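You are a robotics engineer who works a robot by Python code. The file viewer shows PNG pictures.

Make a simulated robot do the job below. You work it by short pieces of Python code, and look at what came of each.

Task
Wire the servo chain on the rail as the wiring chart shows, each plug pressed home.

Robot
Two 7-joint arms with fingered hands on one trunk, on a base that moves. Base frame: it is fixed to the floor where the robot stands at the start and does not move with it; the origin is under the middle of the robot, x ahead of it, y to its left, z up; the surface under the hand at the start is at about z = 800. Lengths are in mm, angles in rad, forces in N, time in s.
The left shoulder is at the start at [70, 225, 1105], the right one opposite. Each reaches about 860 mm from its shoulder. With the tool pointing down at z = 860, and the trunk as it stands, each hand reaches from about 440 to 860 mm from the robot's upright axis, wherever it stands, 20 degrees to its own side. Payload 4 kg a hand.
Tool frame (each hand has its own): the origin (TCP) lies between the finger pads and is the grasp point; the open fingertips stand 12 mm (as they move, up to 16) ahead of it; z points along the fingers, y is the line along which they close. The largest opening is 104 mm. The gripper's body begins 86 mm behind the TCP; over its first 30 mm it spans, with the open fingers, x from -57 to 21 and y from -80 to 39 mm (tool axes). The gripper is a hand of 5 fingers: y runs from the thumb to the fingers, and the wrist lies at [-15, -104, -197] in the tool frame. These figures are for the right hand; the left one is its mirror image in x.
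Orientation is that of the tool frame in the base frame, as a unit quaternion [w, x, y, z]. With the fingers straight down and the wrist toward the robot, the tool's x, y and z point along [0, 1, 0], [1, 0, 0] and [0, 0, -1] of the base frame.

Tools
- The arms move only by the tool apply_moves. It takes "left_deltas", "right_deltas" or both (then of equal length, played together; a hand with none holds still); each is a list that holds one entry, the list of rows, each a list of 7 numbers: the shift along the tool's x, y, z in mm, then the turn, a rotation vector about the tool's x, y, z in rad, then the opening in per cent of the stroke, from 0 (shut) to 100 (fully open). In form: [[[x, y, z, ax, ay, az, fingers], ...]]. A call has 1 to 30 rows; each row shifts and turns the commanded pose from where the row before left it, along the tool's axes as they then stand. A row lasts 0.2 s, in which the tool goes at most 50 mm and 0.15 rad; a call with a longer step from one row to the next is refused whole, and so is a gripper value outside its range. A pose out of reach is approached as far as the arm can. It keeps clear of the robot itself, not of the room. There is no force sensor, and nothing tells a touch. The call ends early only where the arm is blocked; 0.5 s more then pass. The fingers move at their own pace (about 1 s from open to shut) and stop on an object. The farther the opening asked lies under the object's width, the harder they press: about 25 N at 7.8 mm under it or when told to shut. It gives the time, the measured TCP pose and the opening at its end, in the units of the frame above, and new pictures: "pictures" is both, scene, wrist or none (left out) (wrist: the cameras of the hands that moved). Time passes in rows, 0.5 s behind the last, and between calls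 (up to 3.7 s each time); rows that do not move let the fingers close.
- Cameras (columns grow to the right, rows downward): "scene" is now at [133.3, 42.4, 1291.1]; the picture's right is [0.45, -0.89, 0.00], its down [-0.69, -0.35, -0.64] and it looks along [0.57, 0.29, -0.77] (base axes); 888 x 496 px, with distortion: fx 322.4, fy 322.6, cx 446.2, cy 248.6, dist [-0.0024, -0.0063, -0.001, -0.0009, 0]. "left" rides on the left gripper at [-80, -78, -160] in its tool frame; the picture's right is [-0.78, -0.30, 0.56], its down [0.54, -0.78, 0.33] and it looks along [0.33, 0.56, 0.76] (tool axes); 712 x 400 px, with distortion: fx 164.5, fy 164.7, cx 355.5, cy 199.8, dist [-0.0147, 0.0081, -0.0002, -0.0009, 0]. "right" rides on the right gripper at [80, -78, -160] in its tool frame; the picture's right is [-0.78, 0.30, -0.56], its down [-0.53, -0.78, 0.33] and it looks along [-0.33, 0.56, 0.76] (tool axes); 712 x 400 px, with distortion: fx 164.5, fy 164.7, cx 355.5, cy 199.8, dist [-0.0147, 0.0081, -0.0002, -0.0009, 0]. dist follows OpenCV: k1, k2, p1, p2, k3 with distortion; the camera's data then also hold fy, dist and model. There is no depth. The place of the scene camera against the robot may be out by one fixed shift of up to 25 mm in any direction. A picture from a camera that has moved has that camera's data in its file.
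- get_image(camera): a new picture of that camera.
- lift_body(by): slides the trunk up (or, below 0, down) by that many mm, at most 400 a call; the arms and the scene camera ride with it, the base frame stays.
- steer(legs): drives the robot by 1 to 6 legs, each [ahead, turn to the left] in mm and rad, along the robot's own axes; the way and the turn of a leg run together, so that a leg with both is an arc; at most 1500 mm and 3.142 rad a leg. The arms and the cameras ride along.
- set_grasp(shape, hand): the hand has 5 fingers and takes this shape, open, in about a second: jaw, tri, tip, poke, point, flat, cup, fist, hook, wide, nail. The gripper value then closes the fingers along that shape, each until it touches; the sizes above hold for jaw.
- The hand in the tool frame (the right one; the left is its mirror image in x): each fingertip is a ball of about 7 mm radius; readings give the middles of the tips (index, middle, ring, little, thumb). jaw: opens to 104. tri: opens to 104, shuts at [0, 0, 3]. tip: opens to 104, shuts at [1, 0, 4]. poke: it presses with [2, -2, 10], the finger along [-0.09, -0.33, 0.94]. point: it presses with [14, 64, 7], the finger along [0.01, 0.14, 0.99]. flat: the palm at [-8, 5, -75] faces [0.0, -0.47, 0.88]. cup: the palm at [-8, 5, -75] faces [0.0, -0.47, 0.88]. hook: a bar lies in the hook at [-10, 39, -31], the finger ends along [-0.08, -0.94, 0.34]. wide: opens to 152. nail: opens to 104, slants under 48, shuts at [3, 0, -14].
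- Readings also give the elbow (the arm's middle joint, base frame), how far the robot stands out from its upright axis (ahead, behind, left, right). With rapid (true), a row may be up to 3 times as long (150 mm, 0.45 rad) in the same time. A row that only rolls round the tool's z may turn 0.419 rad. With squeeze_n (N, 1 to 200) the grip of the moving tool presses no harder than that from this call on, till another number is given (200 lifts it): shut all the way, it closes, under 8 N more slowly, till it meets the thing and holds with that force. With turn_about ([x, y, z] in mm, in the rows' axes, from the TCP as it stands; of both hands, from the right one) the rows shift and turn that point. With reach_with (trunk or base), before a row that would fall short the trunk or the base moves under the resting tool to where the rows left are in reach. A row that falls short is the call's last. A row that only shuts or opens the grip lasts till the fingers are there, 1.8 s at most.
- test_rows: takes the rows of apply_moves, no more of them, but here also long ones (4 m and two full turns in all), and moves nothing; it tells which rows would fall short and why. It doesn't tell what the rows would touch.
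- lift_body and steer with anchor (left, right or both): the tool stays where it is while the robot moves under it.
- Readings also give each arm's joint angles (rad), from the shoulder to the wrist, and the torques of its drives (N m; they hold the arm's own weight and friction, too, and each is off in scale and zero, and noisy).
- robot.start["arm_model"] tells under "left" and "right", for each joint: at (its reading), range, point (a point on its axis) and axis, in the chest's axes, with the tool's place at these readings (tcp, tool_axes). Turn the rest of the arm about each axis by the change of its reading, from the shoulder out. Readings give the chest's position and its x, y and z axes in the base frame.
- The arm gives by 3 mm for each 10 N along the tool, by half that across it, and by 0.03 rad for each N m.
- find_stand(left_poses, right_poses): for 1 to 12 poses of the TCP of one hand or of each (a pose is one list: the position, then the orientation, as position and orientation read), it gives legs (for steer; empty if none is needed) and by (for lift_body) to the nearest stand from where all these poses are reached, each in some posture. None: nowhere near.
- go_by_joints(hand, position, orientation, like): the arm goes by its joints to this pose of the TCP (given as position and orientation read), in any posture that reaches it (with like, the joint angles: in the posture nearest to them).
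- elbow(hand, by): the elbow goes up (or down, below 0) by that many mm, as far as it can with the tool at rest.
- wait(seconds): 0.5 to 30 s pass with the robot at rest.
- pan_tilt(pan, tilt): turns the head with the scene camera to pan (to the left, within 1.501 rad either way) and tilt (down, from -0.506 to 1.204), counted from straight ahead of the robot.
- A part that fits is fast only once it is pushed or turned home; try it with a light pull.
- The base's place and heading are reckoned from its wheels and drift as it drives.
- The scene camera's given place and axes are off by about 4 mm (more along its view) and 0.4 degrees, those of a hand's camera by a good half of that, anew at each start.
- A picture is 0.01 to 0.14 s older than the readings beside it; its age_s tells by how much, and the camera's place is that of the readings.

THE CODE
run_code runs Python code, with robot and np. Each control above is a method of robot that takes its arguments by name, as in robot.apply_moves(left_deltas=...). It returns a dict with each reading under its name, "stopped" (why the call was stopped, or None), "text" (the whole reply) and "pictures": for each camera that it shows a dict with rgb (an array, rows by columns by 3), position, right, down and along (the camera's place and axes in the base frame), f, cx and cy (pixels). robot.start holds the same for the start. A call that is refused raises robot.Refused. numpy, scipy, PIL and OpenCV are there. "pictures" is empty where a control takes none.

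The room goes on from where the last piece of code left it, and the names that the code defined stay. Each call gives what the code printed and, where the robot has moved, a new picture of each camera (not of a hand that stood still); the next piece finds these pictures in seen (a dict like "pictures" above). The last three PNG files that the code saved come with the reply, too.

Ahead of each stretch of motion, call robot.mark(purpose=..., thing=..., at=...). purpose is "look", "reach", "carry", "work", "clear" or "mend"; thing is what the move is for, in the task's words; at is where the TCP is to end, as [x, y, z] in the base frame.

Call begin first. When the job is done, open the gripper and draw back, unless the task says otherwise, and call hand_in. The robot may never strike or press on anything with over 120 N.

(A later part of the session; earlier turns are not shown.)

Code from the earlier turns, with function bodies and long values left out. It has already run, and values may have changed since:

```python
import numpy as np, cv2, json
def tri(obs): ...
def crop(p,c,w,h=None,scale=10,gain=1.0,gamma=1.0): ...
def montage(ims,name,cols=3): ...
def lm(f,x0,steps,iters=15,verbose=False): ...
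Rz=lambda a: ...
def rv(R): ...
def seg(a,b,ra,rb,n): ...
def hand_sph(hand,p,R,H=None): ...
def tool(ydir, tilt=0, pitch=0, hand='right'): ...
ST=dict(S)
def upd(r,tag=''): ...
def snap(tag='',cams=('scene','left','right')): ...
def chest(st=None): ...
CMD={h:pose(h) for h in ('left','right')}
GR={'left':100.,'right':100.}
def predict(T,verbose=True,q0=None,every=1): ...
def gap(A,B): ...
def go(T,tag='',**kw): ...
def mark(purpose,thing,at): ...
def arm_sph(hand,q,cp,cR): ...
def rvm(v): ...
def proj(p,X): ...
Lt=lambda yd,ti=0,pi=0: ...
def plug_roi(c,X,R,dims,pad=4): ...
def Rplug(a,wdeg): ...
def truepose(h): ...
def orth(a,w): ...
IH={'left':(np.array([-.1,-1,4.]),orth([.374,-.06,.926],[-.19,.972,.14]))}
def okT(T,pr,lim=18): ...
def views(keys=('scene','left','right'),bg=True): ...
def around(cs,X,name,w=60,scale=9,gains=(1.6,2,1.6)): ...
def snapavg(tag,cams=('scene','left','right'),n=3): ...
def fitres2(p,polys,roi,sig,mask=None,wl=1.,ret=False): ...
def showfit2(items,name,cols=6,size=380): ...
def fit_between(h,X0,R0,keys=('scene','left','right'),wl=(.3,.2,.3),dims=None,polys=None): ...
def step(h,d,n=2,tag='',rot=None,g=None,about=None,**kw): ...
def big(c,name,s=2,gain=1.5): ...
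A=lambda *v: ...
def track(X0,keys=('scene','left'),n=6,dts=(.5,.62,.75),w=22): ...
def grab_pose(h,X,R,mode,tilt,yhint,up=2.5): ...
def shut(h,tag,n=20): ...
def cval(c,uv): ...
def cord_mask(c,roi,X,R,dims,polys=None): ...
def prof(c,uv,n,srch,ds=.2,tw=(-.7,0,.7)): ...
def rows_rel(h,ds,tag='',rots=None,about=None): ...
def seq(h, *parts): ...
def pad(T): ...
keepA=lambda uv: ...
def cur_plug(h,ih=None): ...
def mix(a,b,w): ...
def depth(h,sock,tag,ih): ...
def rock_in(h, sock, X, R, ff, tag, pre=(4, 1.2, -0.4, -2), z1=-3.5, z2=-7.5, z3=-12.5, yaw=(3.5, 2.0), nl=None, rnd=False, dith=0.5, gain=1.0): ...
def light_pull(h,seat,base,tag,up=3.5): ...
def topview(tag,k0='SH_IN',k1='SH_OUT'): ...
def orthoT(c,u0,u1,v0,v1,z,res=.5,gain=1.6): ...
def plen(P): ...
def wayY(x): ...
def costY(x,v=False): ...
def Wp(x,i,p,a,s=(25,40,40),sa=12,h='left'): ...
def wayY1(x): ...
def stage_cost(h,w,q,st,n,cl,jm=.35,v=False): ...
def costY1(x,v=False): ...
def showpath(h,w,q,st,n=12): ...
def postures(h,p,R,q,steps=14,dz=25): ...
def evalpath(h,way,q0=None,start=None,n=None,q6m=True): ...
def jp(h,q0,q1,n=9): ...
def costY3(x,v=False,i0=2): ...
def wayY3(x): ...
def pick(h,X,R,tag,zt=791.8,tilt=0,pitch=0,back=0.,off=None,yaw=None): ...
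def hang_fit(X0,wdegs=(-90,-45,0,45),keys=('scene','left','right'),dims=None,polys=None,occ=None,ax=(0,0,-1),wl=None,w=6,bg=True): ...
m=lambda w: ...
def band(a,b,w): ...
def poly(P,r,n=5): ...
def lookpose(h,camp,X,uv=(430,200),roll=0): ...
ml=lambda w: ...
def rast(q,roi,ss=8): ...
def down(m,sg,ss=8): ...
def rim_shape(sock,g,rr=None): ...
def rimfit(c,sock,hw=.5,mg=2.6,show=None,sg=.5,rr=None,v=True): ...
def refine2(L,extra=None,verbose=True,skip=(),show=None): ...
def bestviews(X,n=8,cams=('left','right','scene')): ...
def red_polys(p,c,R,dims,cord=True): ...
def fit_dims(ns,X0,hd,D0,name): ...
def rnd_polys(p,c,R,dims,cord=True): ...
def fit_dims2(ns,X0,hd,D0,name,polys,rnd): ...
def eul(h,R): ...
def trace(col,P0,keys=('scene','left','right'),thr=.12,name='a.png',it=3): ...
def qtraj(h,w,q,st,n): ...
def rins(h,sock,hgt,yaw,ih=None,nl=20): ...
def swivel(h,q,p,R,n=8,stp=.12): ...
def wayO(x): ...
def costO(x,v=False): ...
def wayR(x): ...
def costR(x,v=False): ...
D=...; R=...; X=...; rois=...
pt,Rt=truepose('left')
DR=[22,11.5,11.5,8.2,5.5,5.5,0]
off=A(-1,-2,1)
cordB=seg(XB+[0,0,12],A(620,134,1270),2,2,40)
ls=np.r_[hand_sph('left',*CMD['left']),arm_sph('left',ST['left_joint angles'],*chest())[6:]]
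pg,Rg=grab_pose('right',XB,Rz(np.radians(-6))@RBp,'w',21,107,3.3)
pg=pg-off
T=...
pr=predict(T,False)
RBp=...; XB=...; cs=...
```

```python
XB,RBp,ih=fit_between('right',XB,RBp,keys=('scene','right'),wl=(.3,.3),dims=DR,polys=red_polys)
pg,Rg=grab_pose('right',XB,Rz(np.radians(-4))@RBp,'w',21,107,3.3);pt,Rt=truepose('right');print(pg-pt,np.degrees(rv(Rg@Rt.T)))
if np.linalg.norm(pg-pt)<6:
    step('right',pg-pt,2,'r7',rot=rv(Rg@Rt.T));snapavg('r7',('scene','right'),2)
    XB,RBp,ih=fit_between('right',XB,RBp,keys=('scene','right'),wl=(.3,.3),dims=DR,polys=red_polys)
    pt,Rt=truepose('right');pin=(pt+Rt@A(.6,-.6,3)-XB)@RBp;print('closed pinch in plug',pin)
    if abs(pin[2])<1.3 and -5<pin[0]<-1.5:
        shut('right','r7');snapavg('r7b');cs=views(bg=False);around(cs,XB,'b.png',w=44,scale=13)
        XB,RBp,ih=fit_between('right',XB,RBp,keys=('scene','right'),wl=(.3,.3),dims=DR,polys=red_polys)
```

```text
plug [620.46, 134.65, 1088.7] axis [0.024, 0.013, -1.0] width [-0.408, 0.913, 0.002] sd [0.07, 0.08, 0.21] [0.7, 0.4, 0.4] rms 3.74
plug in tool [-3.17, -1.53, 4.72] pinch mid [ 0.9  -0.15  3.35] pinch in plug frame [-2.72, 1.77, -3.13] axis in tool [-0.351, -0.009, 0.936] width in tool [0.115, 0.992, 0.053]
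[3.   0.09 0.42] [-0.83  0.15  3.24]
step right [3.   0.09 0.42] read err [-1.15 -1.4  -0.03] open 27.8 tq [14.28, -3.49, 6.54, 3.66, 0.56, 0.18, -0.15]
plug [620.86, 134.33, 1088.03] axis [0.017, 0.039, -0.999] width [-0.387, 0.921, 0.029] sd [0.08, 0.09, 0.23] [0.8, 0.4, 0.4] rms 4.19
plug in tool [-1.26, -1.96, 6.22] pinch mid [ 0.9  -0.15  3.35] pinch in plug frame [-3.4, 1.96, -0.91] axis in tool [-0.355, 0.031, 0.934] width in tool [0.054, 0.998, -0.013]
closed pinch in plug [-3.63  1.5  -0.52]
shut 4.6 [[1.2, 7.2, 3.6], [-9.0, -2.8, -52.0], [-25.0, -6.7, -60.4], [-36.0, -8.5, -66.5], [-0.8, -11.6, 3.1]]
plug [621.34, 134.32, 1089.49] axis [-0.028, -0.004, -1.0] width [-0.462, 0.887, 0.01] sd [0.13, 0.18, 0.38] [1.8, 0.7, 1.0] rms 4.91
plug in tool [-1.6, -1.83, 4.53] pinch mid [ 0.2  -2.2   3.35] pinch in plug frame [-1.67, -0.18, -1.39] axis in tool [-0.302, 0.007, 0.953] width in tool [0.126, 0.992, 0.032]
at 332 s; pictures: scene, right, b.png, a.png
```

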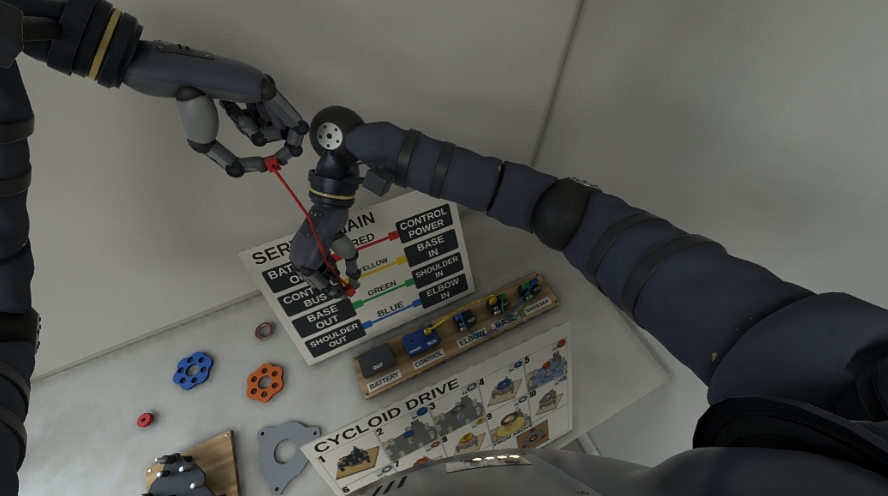

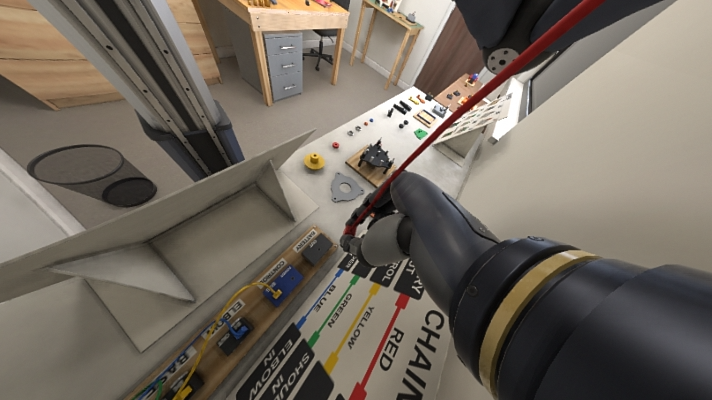

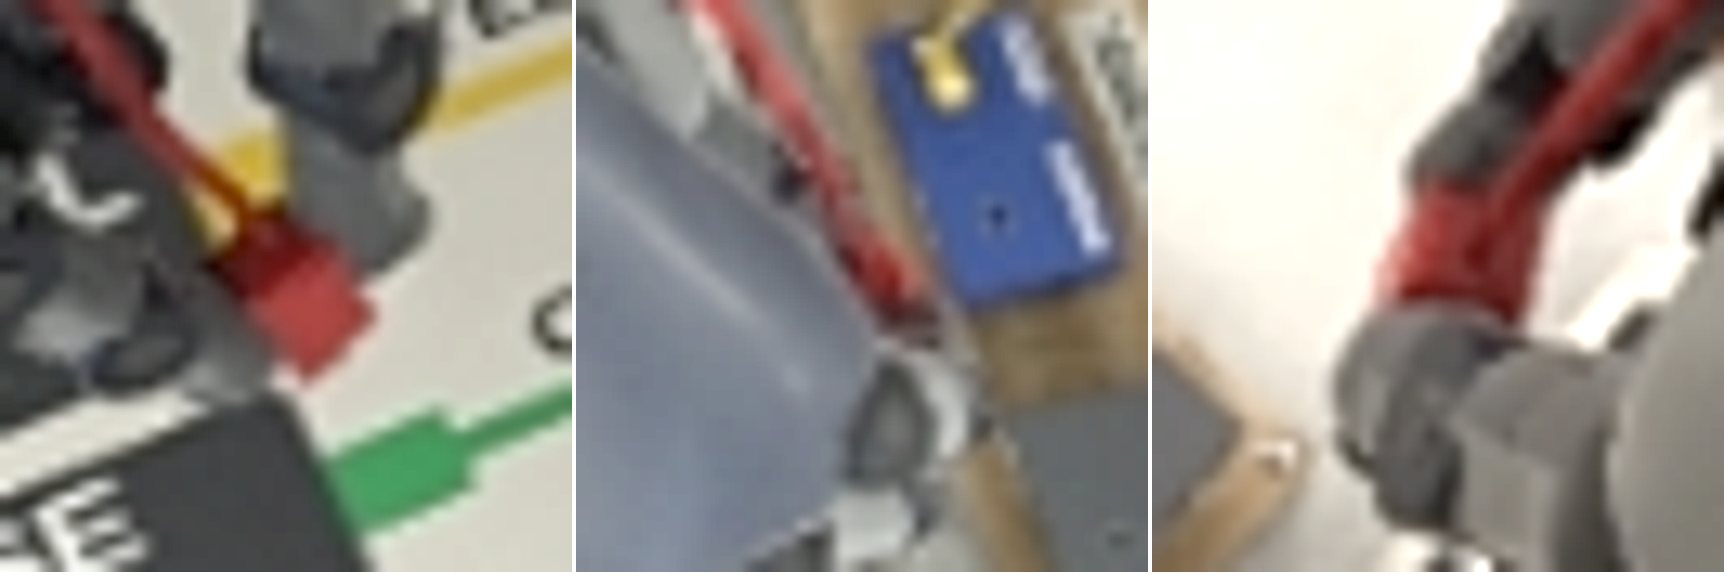

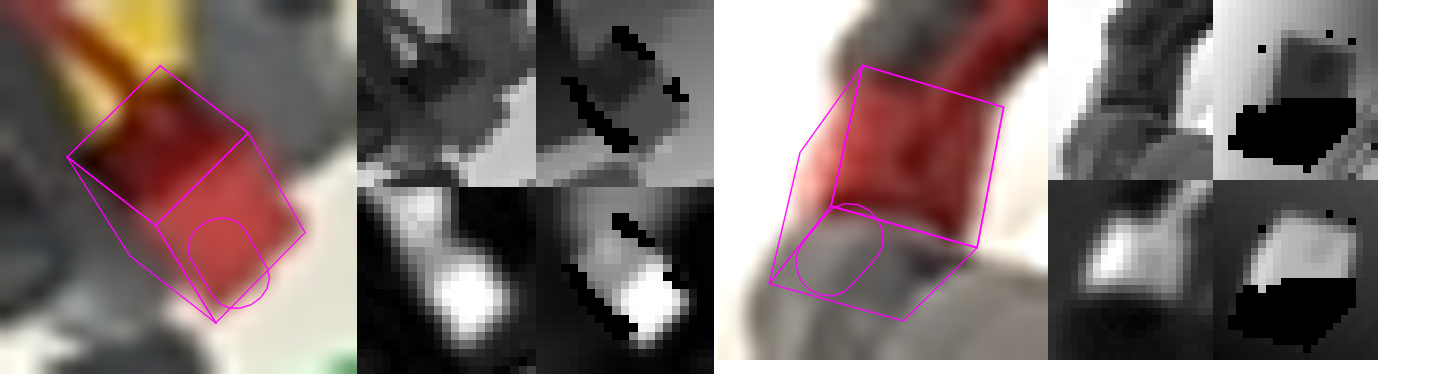

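```python
IH['right']=(A(-1.3,-1.9,5.3),orth([-.33,.01,.944],[.1,.99,.03]))
wL=[(A(682,212,1268),Lt(-80,13,2),0),(A(680,222,1175),Lt(-80,14,2),0),(A(678,118,1100),Lt(-80,17,0),0)]
wR=[(A(640,105,1140),tool(104,19,3),0),(A(660,95,1255),tool(100,19,8),0)]
T=pad({'left':seq('left',(wL,18)),'right':seq('right',(wR,16))})
pr=predict(T,every=2);print(okT(T,pr))
rear=lambda h,t:t[0]+t[1]@(IH[h][0]-IH[h][1][:,0]*11)
print([int(np.linalg.norm(rear('left',a)-rear('right',b))) for a,b in zip(T['left'],T['right'])],np.linalg.norm(rear('left',CMD['left'])-rear('right',CMD['right'])))
```

```text
rows 18 {'left': (np.float64(24.1), np.float64(0.01)), 'right': (np.float64(14.3), np.float64(0.027))}
l 0 [ 680.  150. 1295.] ok elb [ 627.  462. 1260.] arm 124 bwall hand 124 bwall 1.01 0.67 -0.46 1.97 1.66 -1.74 0.04
l 2 [ 681.  180. 1289.] ok elb [ 611.  487. 1255.] arm 124 bwall hand 124 bwall 0.95 0.75 -0.40 1.99 1.71 -1.74 -0.02
l 4 [ 682.  211. 1271.] ok elb [ 587.  515. 1246.] arm 123 bwall hand 123 bwall 0.84 0.83 -0.32 2.01 1.74 -1.71 -0.11
l 6 [ 682.  218. 1238.] ok elb [ 567.  528. 1232.] arm 123 bwall hand 122 bwall 0.72 0.86 -0.30 2.03 1.71 -1.66 -0.18
l 8 [ 680.  222. 1193.] ok elb [ 544.  537. 1215.] arm 122 bwall hand 122 bwall 0.58 0.88 -0.29 2.03 1.66 -1.59 -0.27
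l 10 [ 680.  219. 1161.] ok elb [ 533.  538. 1204.] arm 121 bwall hand 121 bwall 0.51 0.87 -0.31 2.02 1.61 -1.55 -0.32
l 12 [ 679.  196. 1134.] ok elb [ 536.  522. 1189.] arm 118 bwall hand 100 chart 0.51 0.81 -0.38 2.00 1.54 -1.52 -0.31
l 14 [ 678.  156. 1112.] ok elb [ 547.  491. 1173.] arm 115 bwall hand 81 chart 0.55 0.70 -0.48 1.95 1.44 -1.50 -0.27
l 16 [ 678.  125. 1102.] ok elb [ 557.  467. 1165.] arm 114 bwall hand 73 chart 0.58 0.63 -0.55 1.91 1.37 -1.49 -0.24
l 17 [ 678.  118. 1100.] ok elb [ 559.  461. 1163.] arm 113 bwall hand 71 chart 0.59 0.61 -0.56 1.90 1.36 -1.49 -0.23
r 0 [ 625.  135. 1097.] ok elb [ 526. -164. 1226.] arm 111 bwall hand 108 bwall 1.05 0.01 -1.16 1.31 1.67 -1.65 -0.82
r 2 [ 630.  123. 1110.] ok elb [ 525. -176. 1229.] arm 108 bwall hand 105 bwall 1.06 0.04 -1.13 1.34 1.69 -1.65 -0.80
r 4 [ 638.  108. 1131.] ok elb [ 523. -192. 1235.] arm 104 bwall hand 102 bwall 1.07 0.09 -1.08 1.37 1.72 -1.66 -0.77
r 6 [ 643.  103. 1154.] ok elb [ 526. -197. 1243.] arm 100 bwall hand 98 bwall 1.10 0.10 -1.05 1.38 1.75 -1.67 -0.74
r 8 [ 649.   99. 1179.] ok elb [ 530. -200. 1253.] arm 96 bwall hand 93 bwall 1.13 0.10 -1.01 1.37 1.78 -1.69 -0.71
r 10 [ 654.   97. 1205.] ok elb [ 534. -201. 1264.] arm 92 bwall hand 89 bwall 1.17 0.10 -0.98 1.36 1.82 -1.70 -0.68
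r 12 [ 658.   95. 1233.] ok elb [ 539. -201. 1277.] arm 89 bwall hand 86 bwall 1.20 0.10 -0.95 1.35 1.85 -1.72 -0.65
r 14 [ 660.   95. 1251.] ok elb [ 542. -201. 1285.] arm 87 bwall hand 85 bwall 1.23 0.09 -0.92 1.35 1.87 -1.73 -0.63
r 16 [ 660.   95. 1255.] ok elb [ 543. -201. 1287.] arm 87 bwall hand 85 bwall 1.24 0.09 -0.92 1.34 1.88 -1.73 -0.62
r 17 [ 660.   95. 1255.] ok elb [ 543. -201. 1287.] arm 87 bwall hand 85 bwall 1.24 0.09 -0.92 1.34 1.88 -1.73 -0.62
hand-hand [30, 42, 57, 72, 81, 70, 58, 44, 41, 41, 51, 57, 59, 64, 62, 53, 43, 38]
min clearance 71 chart
['every row is in reach']
True
[218, 213, 207, 200, 191, 176, 157, 140, 131, 129, 129, 130, 132, 135, 138, 140, 140, 140] 221.11748194783203
at 332 s; pictures: scene
```

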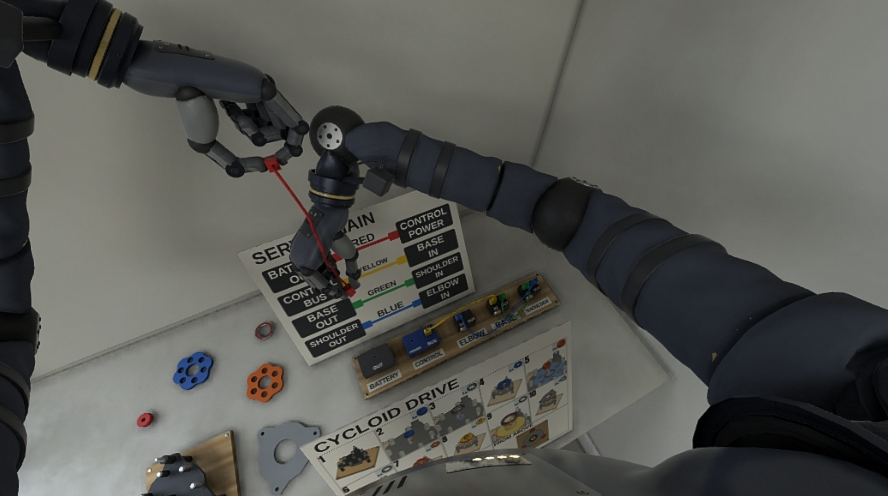

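```python
wL[-1]=(A(678,118,1090),Lt(-80,17,0),0)
T=pad({'left':seq('left',(wL,18)),'right':seq('right',(wR,16))});pr=predict(T,False)
if okT(T,pr):
    mark('carry','red lead: turn its other plug nose down',wR[-1][0]);go(T,'r8');s=snapavg('r8')
    for k in ('scene','left','right'): big(s[k],k[0]+'_.png')
```

```text
rows 18 {'left': (np.float64(24.3), np.float64(0.009)), 'right': (np.float64(14.3), np.float64(0.027))}
min clearance 64 chart
['every row is in reach']
left err [1.47 0.48 1.8 ] deg [ 0.06 -0.29  0.05]
right err [-3.23 -1.55  0.9 ] deg [ 0.1   0.07 -0.06]
t 336.2 chest [ 228.65  127.35 1382.3 ] head -14.3
left p [ 679.47  118.48 1091.8 ] open 7.0 elbow [ 553.36  463.17 1159.8 ] q 0.57 0.61 -0.56 1.90 1.35 -1.48 -0.24 arm 115 bwall hand 64 chart
right p [ 656.77   93.45 1255.9 ] open 4.3 elbow [ 543.13 -213.27 1307.5 ] q 1.30 0.14 -1.03 1.35 1.98 -1.65 -0.64 arm 88 bwall hand 88 bwall
at 336 s; pictures: scene, right, left, s_.png, l_.png, r_.png
```

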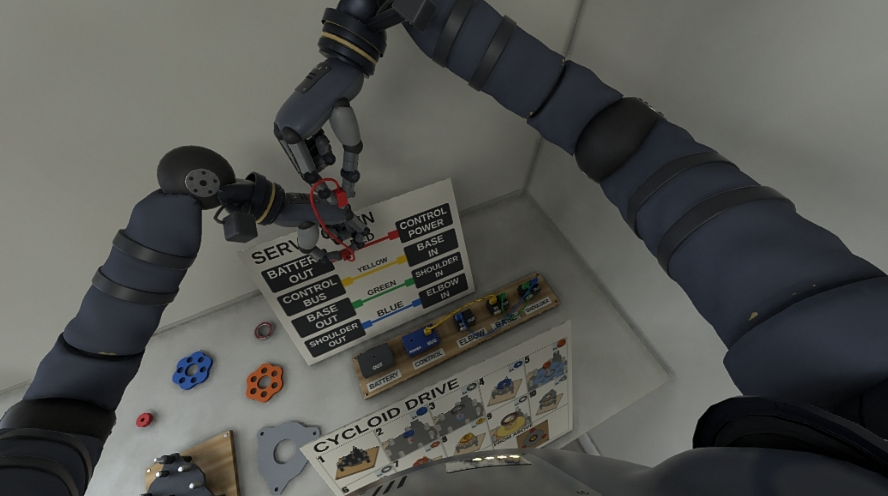

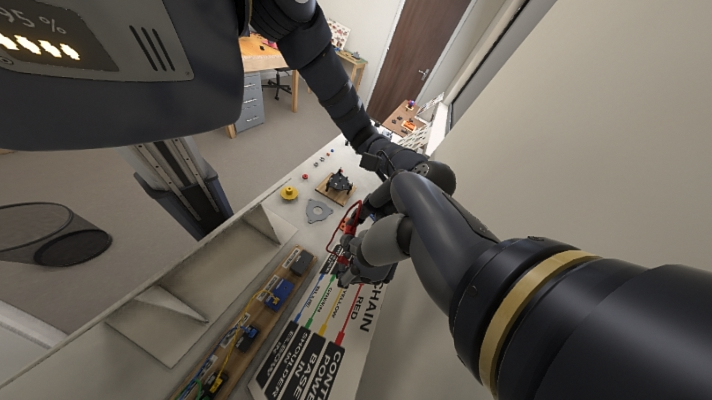

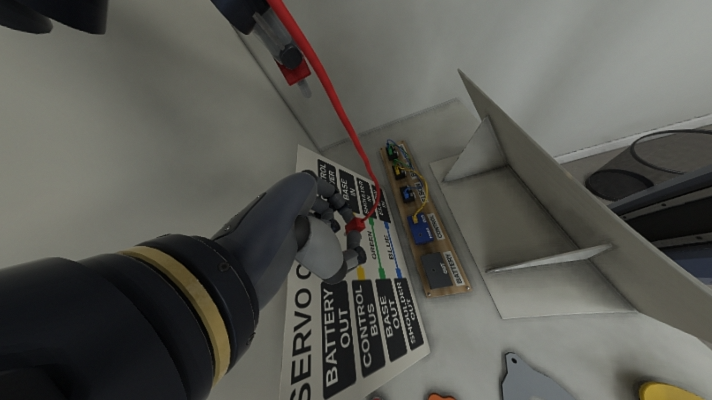

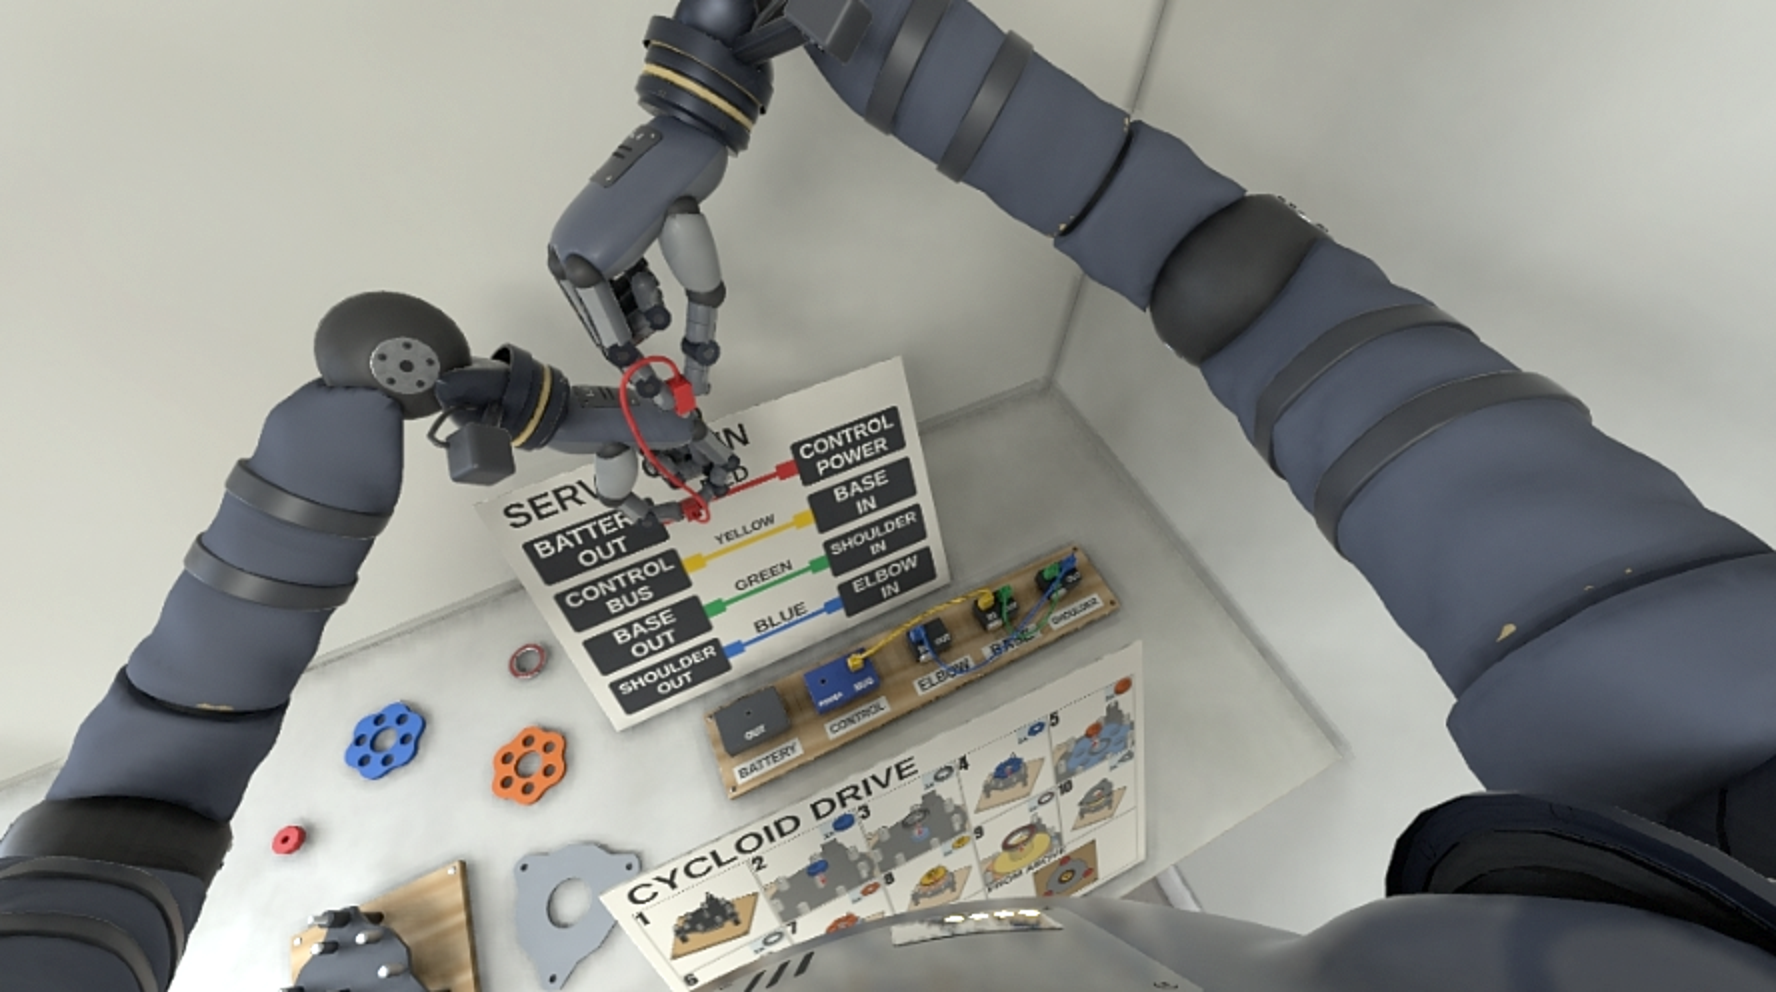

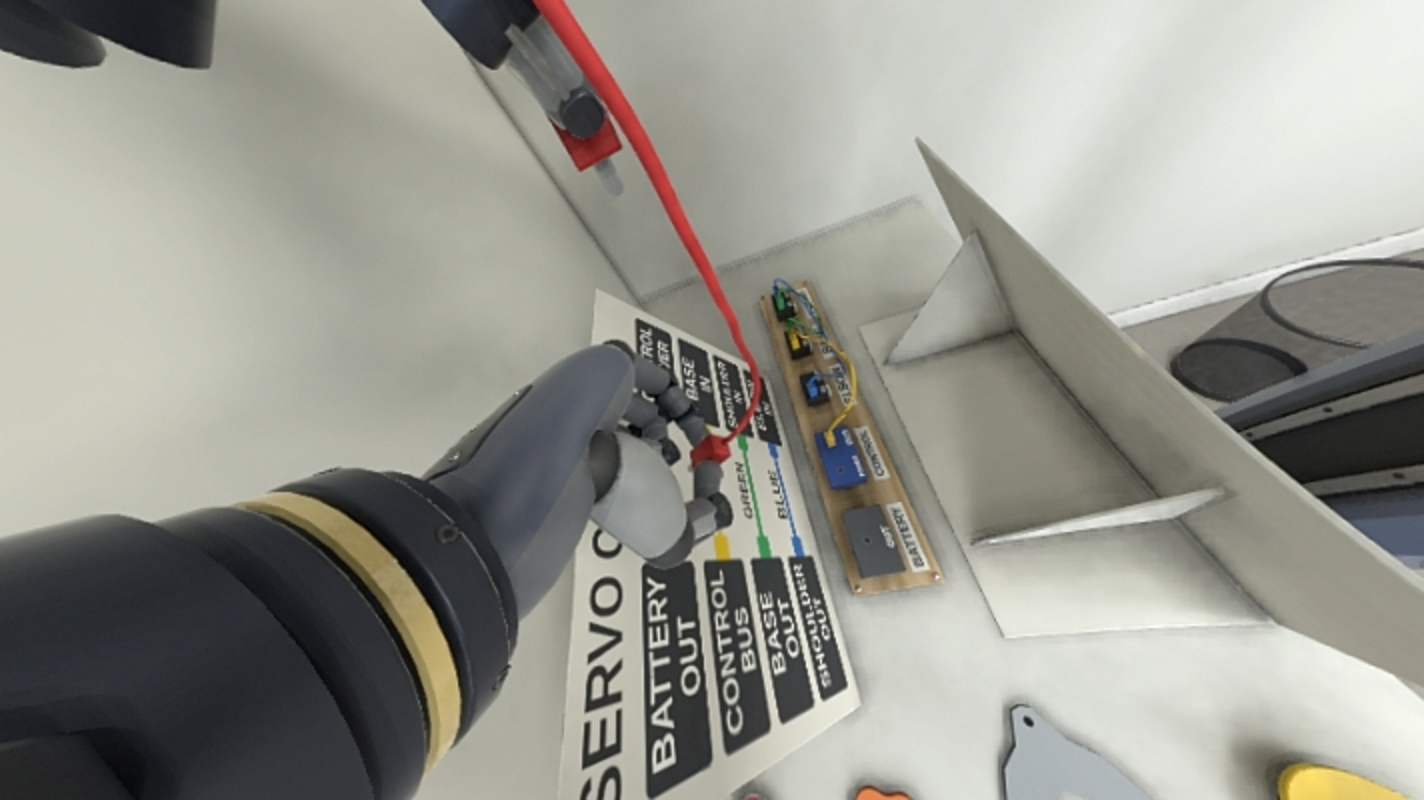

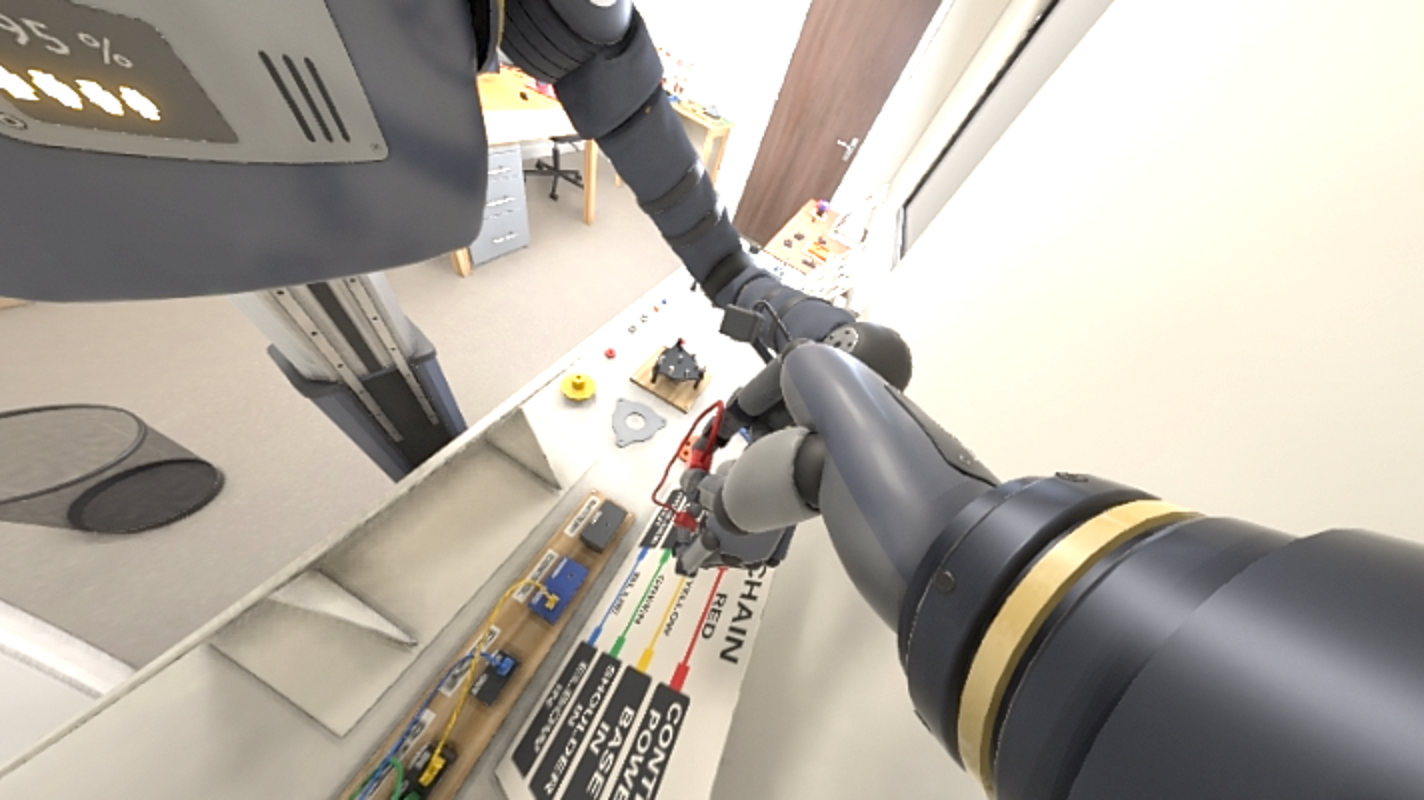

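```python
cs=views(bg=False);X,R=cur_plug('right')
X,R,ih=fit_between('right',X,R,wl=(.3,.4,.3),dims=DR,polys=red_polys)
c=cs[1];im,o=crop(c,(296,76),56,56,scale=16,gain=2.2,gamma=.9);im2=im.copy()
f=lambda q:((proj(c,q)-o+.5)*16*16).astype(np.int32)
for l,q in red_polys(c,X,R,DR,False): cv2.polylines(im2,[cv2.convexHull(f(q))],True,(255,0,255),1,cv2.LINE_AA,4)
montage([im,im2],'b.png',2);print(o,np.linalg.norm(X-c['position']))
```

```text
plug [656.84, 92.49, 1248.93] axis [0.005, 0.134, -0.991] width [-0.302, 0.945, 0.126] sd [0.06, 0.11, 0.07] [0.8, 0.3, 0.6] rms 6.14
plug in tool [-2.37, -1.8, 5.77] pinch mid [ 0.2  -2.2   3.35] pinch in plug frame [-3.17, -0.21, -1.59] axis in tool [-0.352, -0.008, 0.936] width in tool [0.122, 0.991, 0.054]
(268, 48) 104.22548696887247
at 336 s; pictures: a.png, b.png
```

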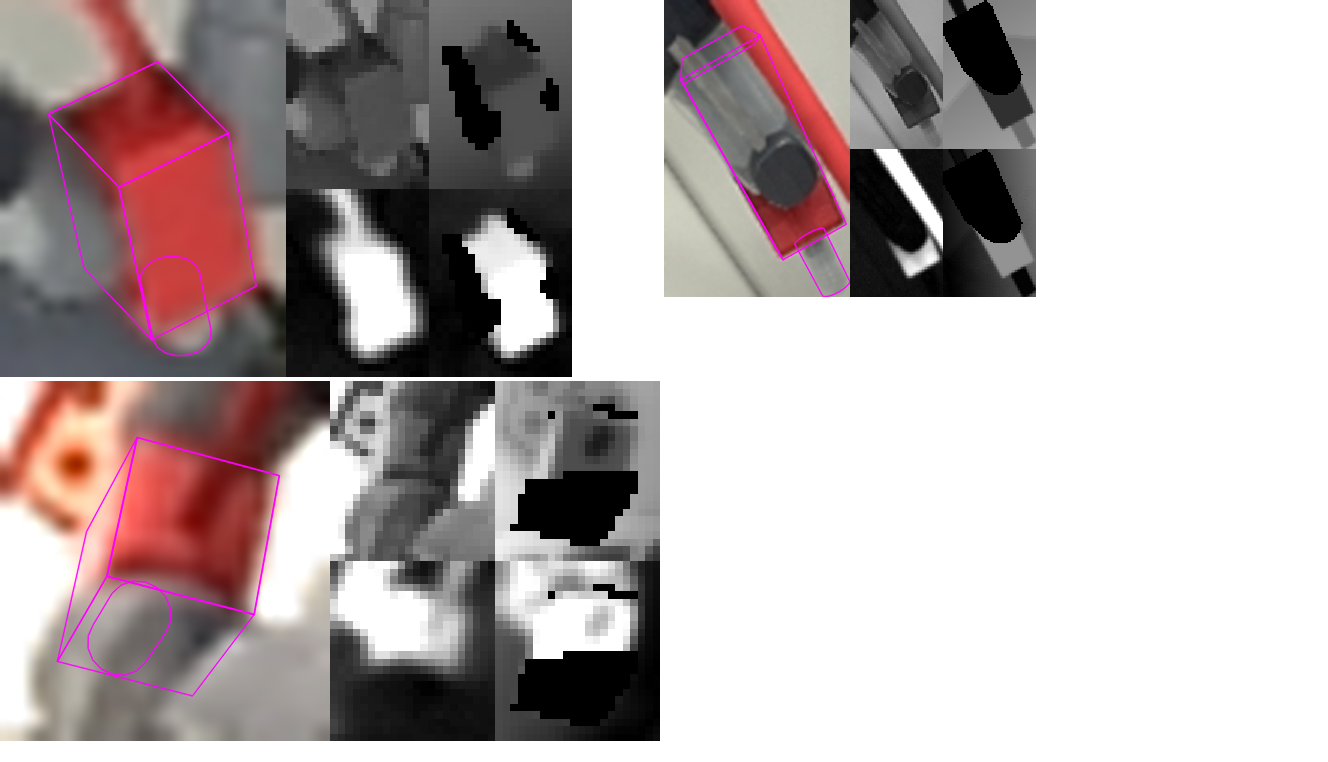

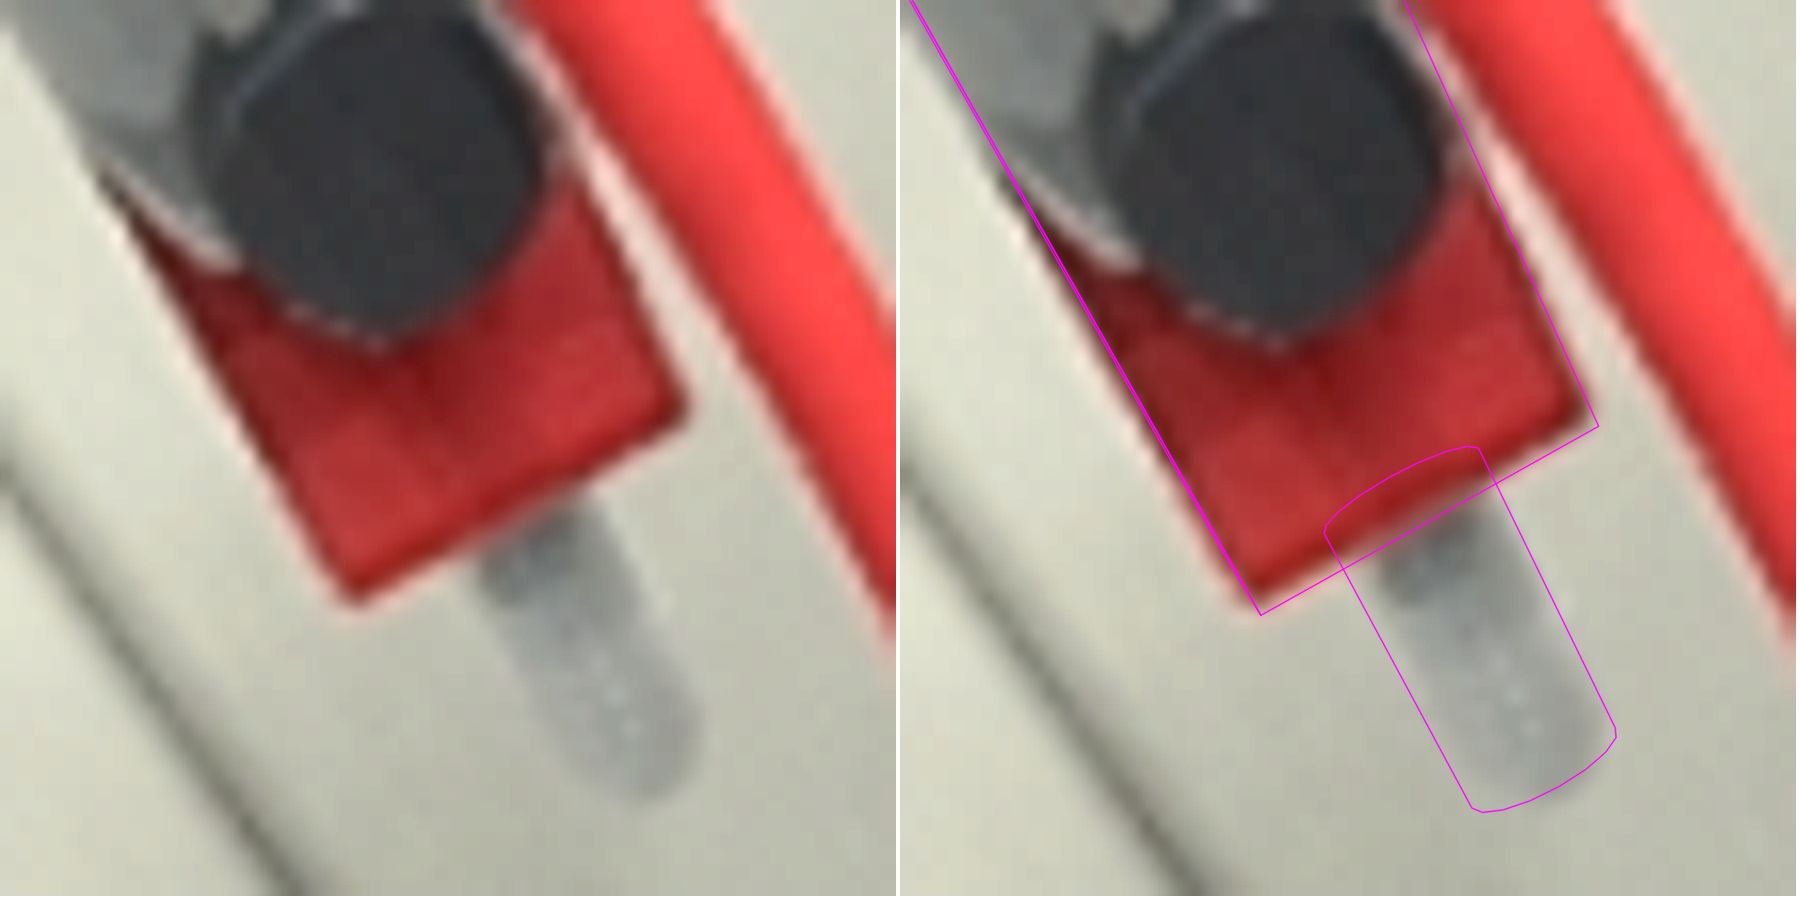

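```python
IH['right']=ih;DR=[22,11.4,11.4,8.8,4.5,4.5,0];NR=19.8
mark('clear','red lead: let its free plug hang nose down',CMD['left'][0])
upd(robot.set_grasp(shape='tip',hand='left'),'r9');GR['left']=100
upd(robot.wait(seconds=7));s=snap('r9')
for k in ('scene','left','right'): big(s[k],k[0]+'_.png')
```

```text
at 347 s; pictures: scene, left, s_.png, l_.png, r_.png
```

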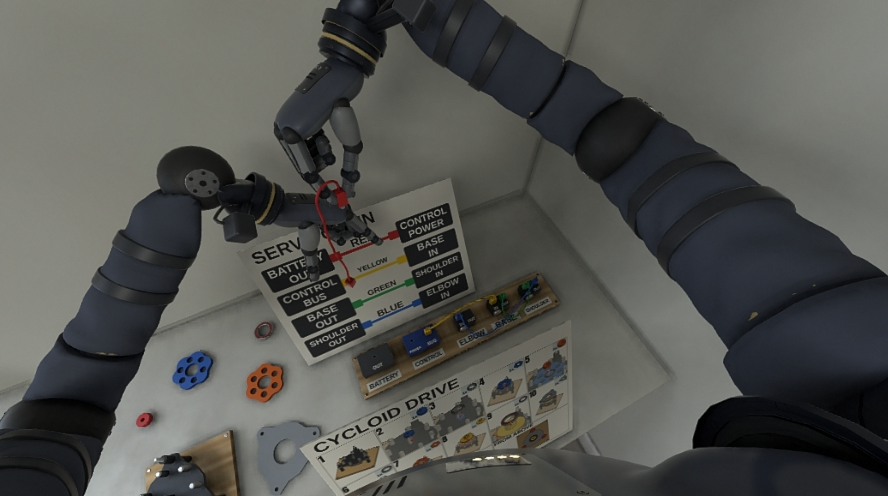

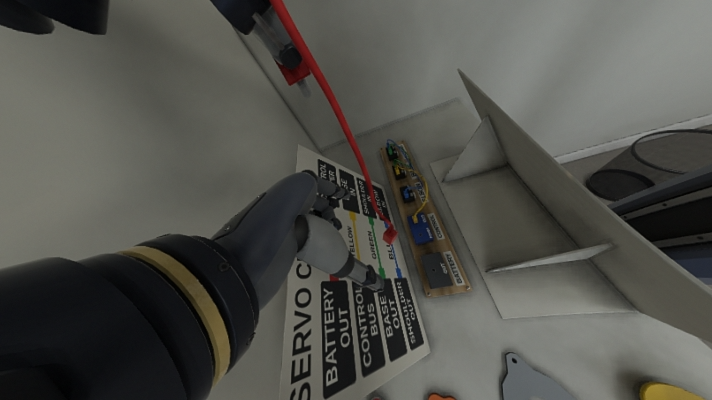

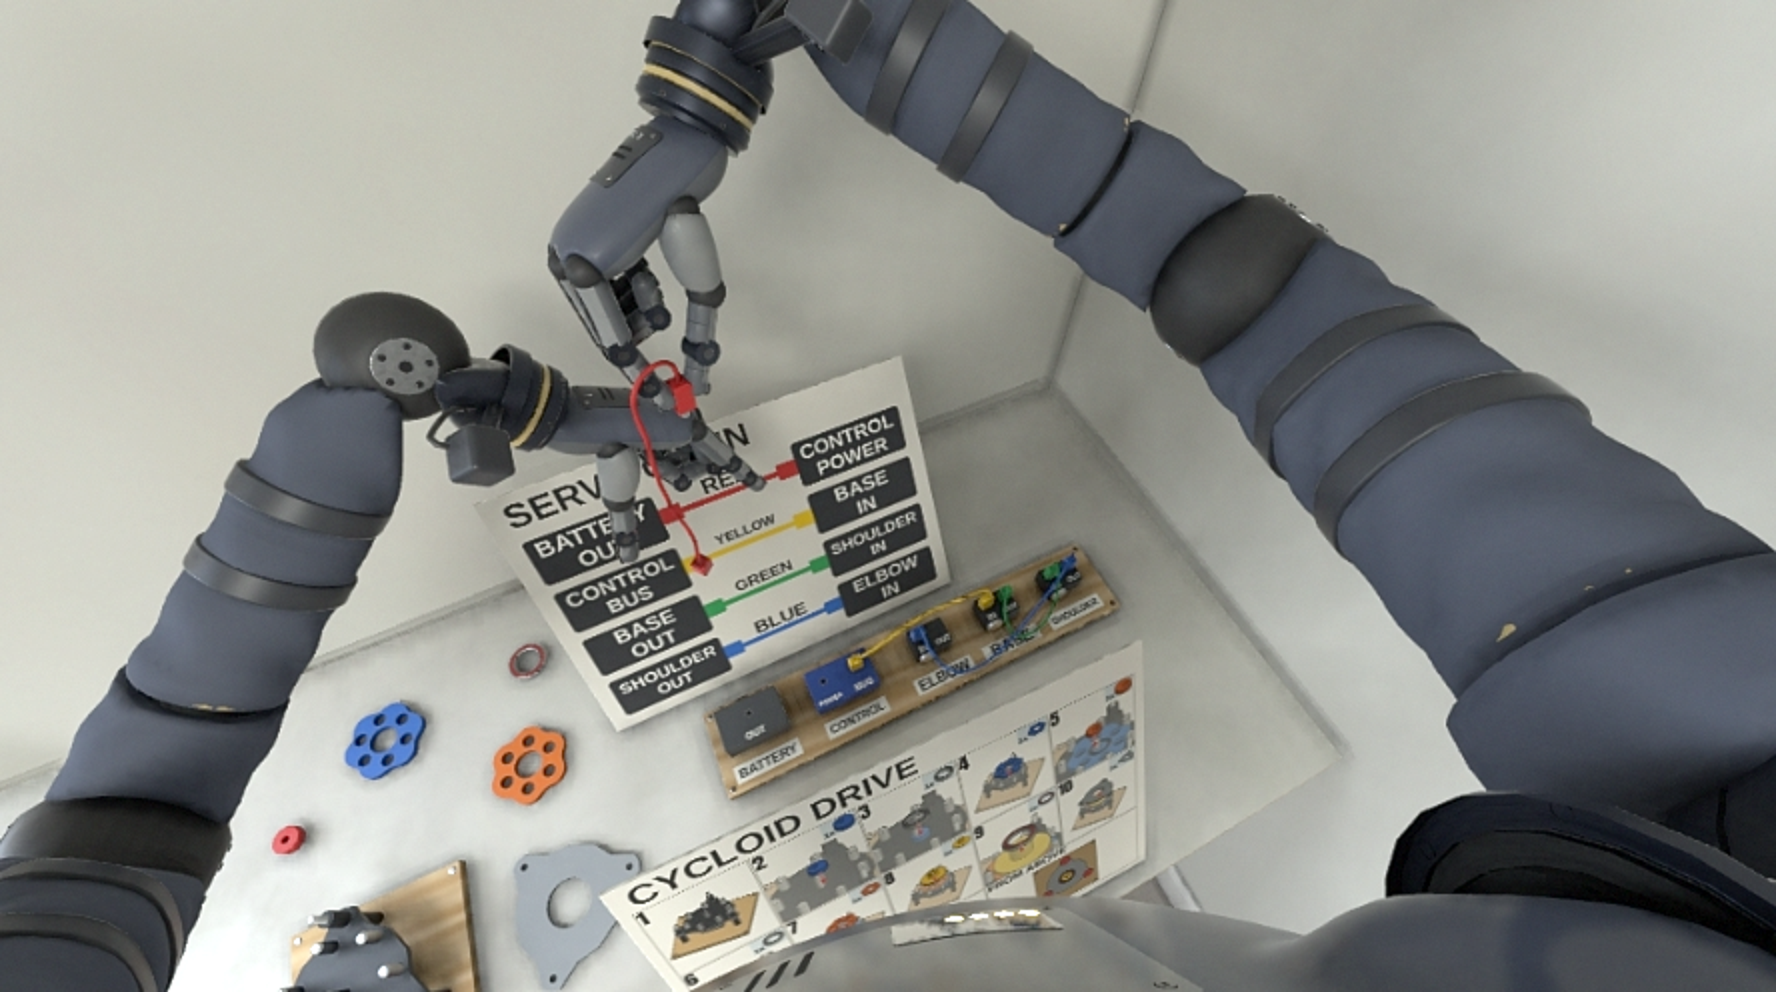

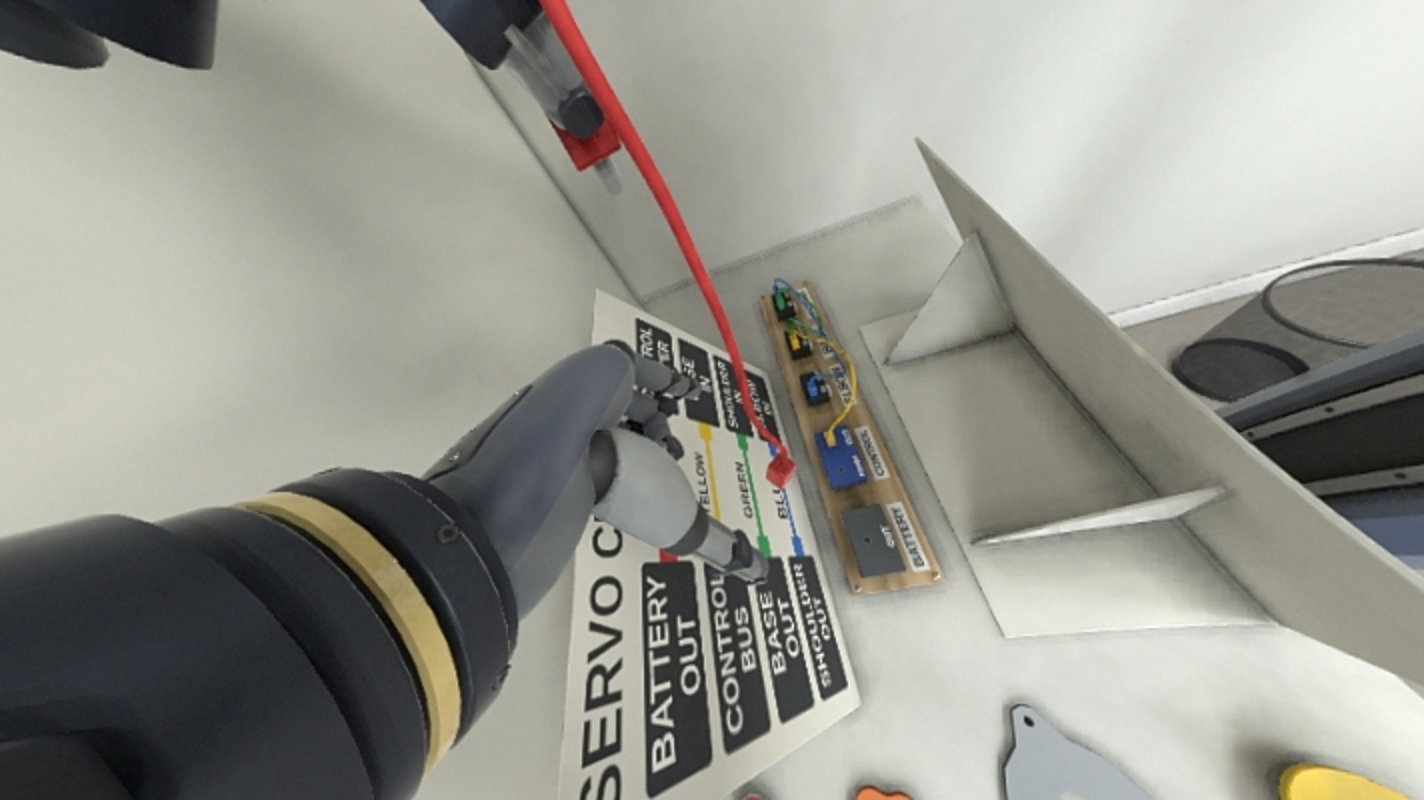

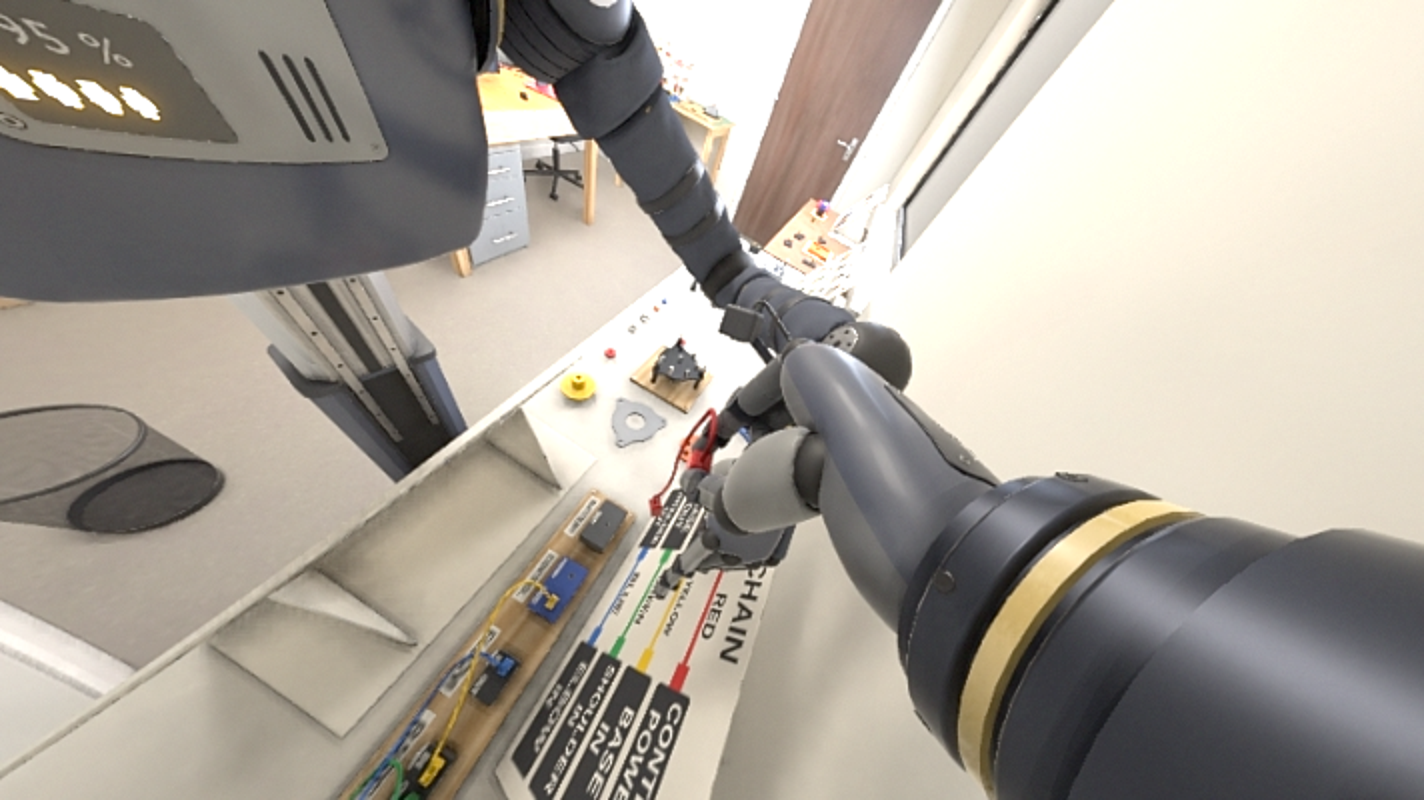

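```python
cs=views(bg=False);X0,e=tri([(cs[0],A(350,282)),(cs[1],A(390,236)),(cs[2],A(327.5,253))]);print(X0,e)
o=track(X0,('scene','left'),2,w=10)
snapavg('r9b');XA,RA=hang_fit(o.mean(0),(-80,-50,-20),dims=DR,polys=red_polys,w=5,ax=(.25,0,-.97))
around(cs,XA,'b.png',w=30,scale=18)
```

```text
[ 643.06  129.75 1071.43] [0.28 0.04 0.25]
349.9 [ 643.26  129.21 1075.97] [0.17 0.17]
352.6 [ 643.22  129.22 1075.9 ] [0.15 0.15]
mean [ 643.24  129.21 1075.94] ptp [0.05 0.01 0.06]
tri [ 642.86  129.14 1077.97] [0.3  0.37 0.08]
plug [643.17, 129.77, 1074.19] axis [0.261, 0.037, -0.965] width [0.584, -0.802, 0.127] sd [0.07, 0.08, 0.23] [0.9, 0.5, 0.4] rms 4.01
   start -80 cost 43920 width deg -53.9
plug [643.15, 129.76, 1074.24] axis [0.265, 0.041, -0.964] width [0.584, -0.801, 0.127] sd [0.07, 0.08, 0.23] [0.9, 0.5, 0.4] rms 4.01
   start -50 cost 43960 width deg -53.9
plug [642.9, 129.68, 1074.18] axis [0.362, -0.048, -0.931] width [0.724, -0.615, 0.313] sd [0.09, 0.1, 0.29] [0.8, 0.6, 0.4] rms 4.26
   start -20 cost 51032 width deg -40.4
at 361 s; pictures: scene, a.png, b.png
```

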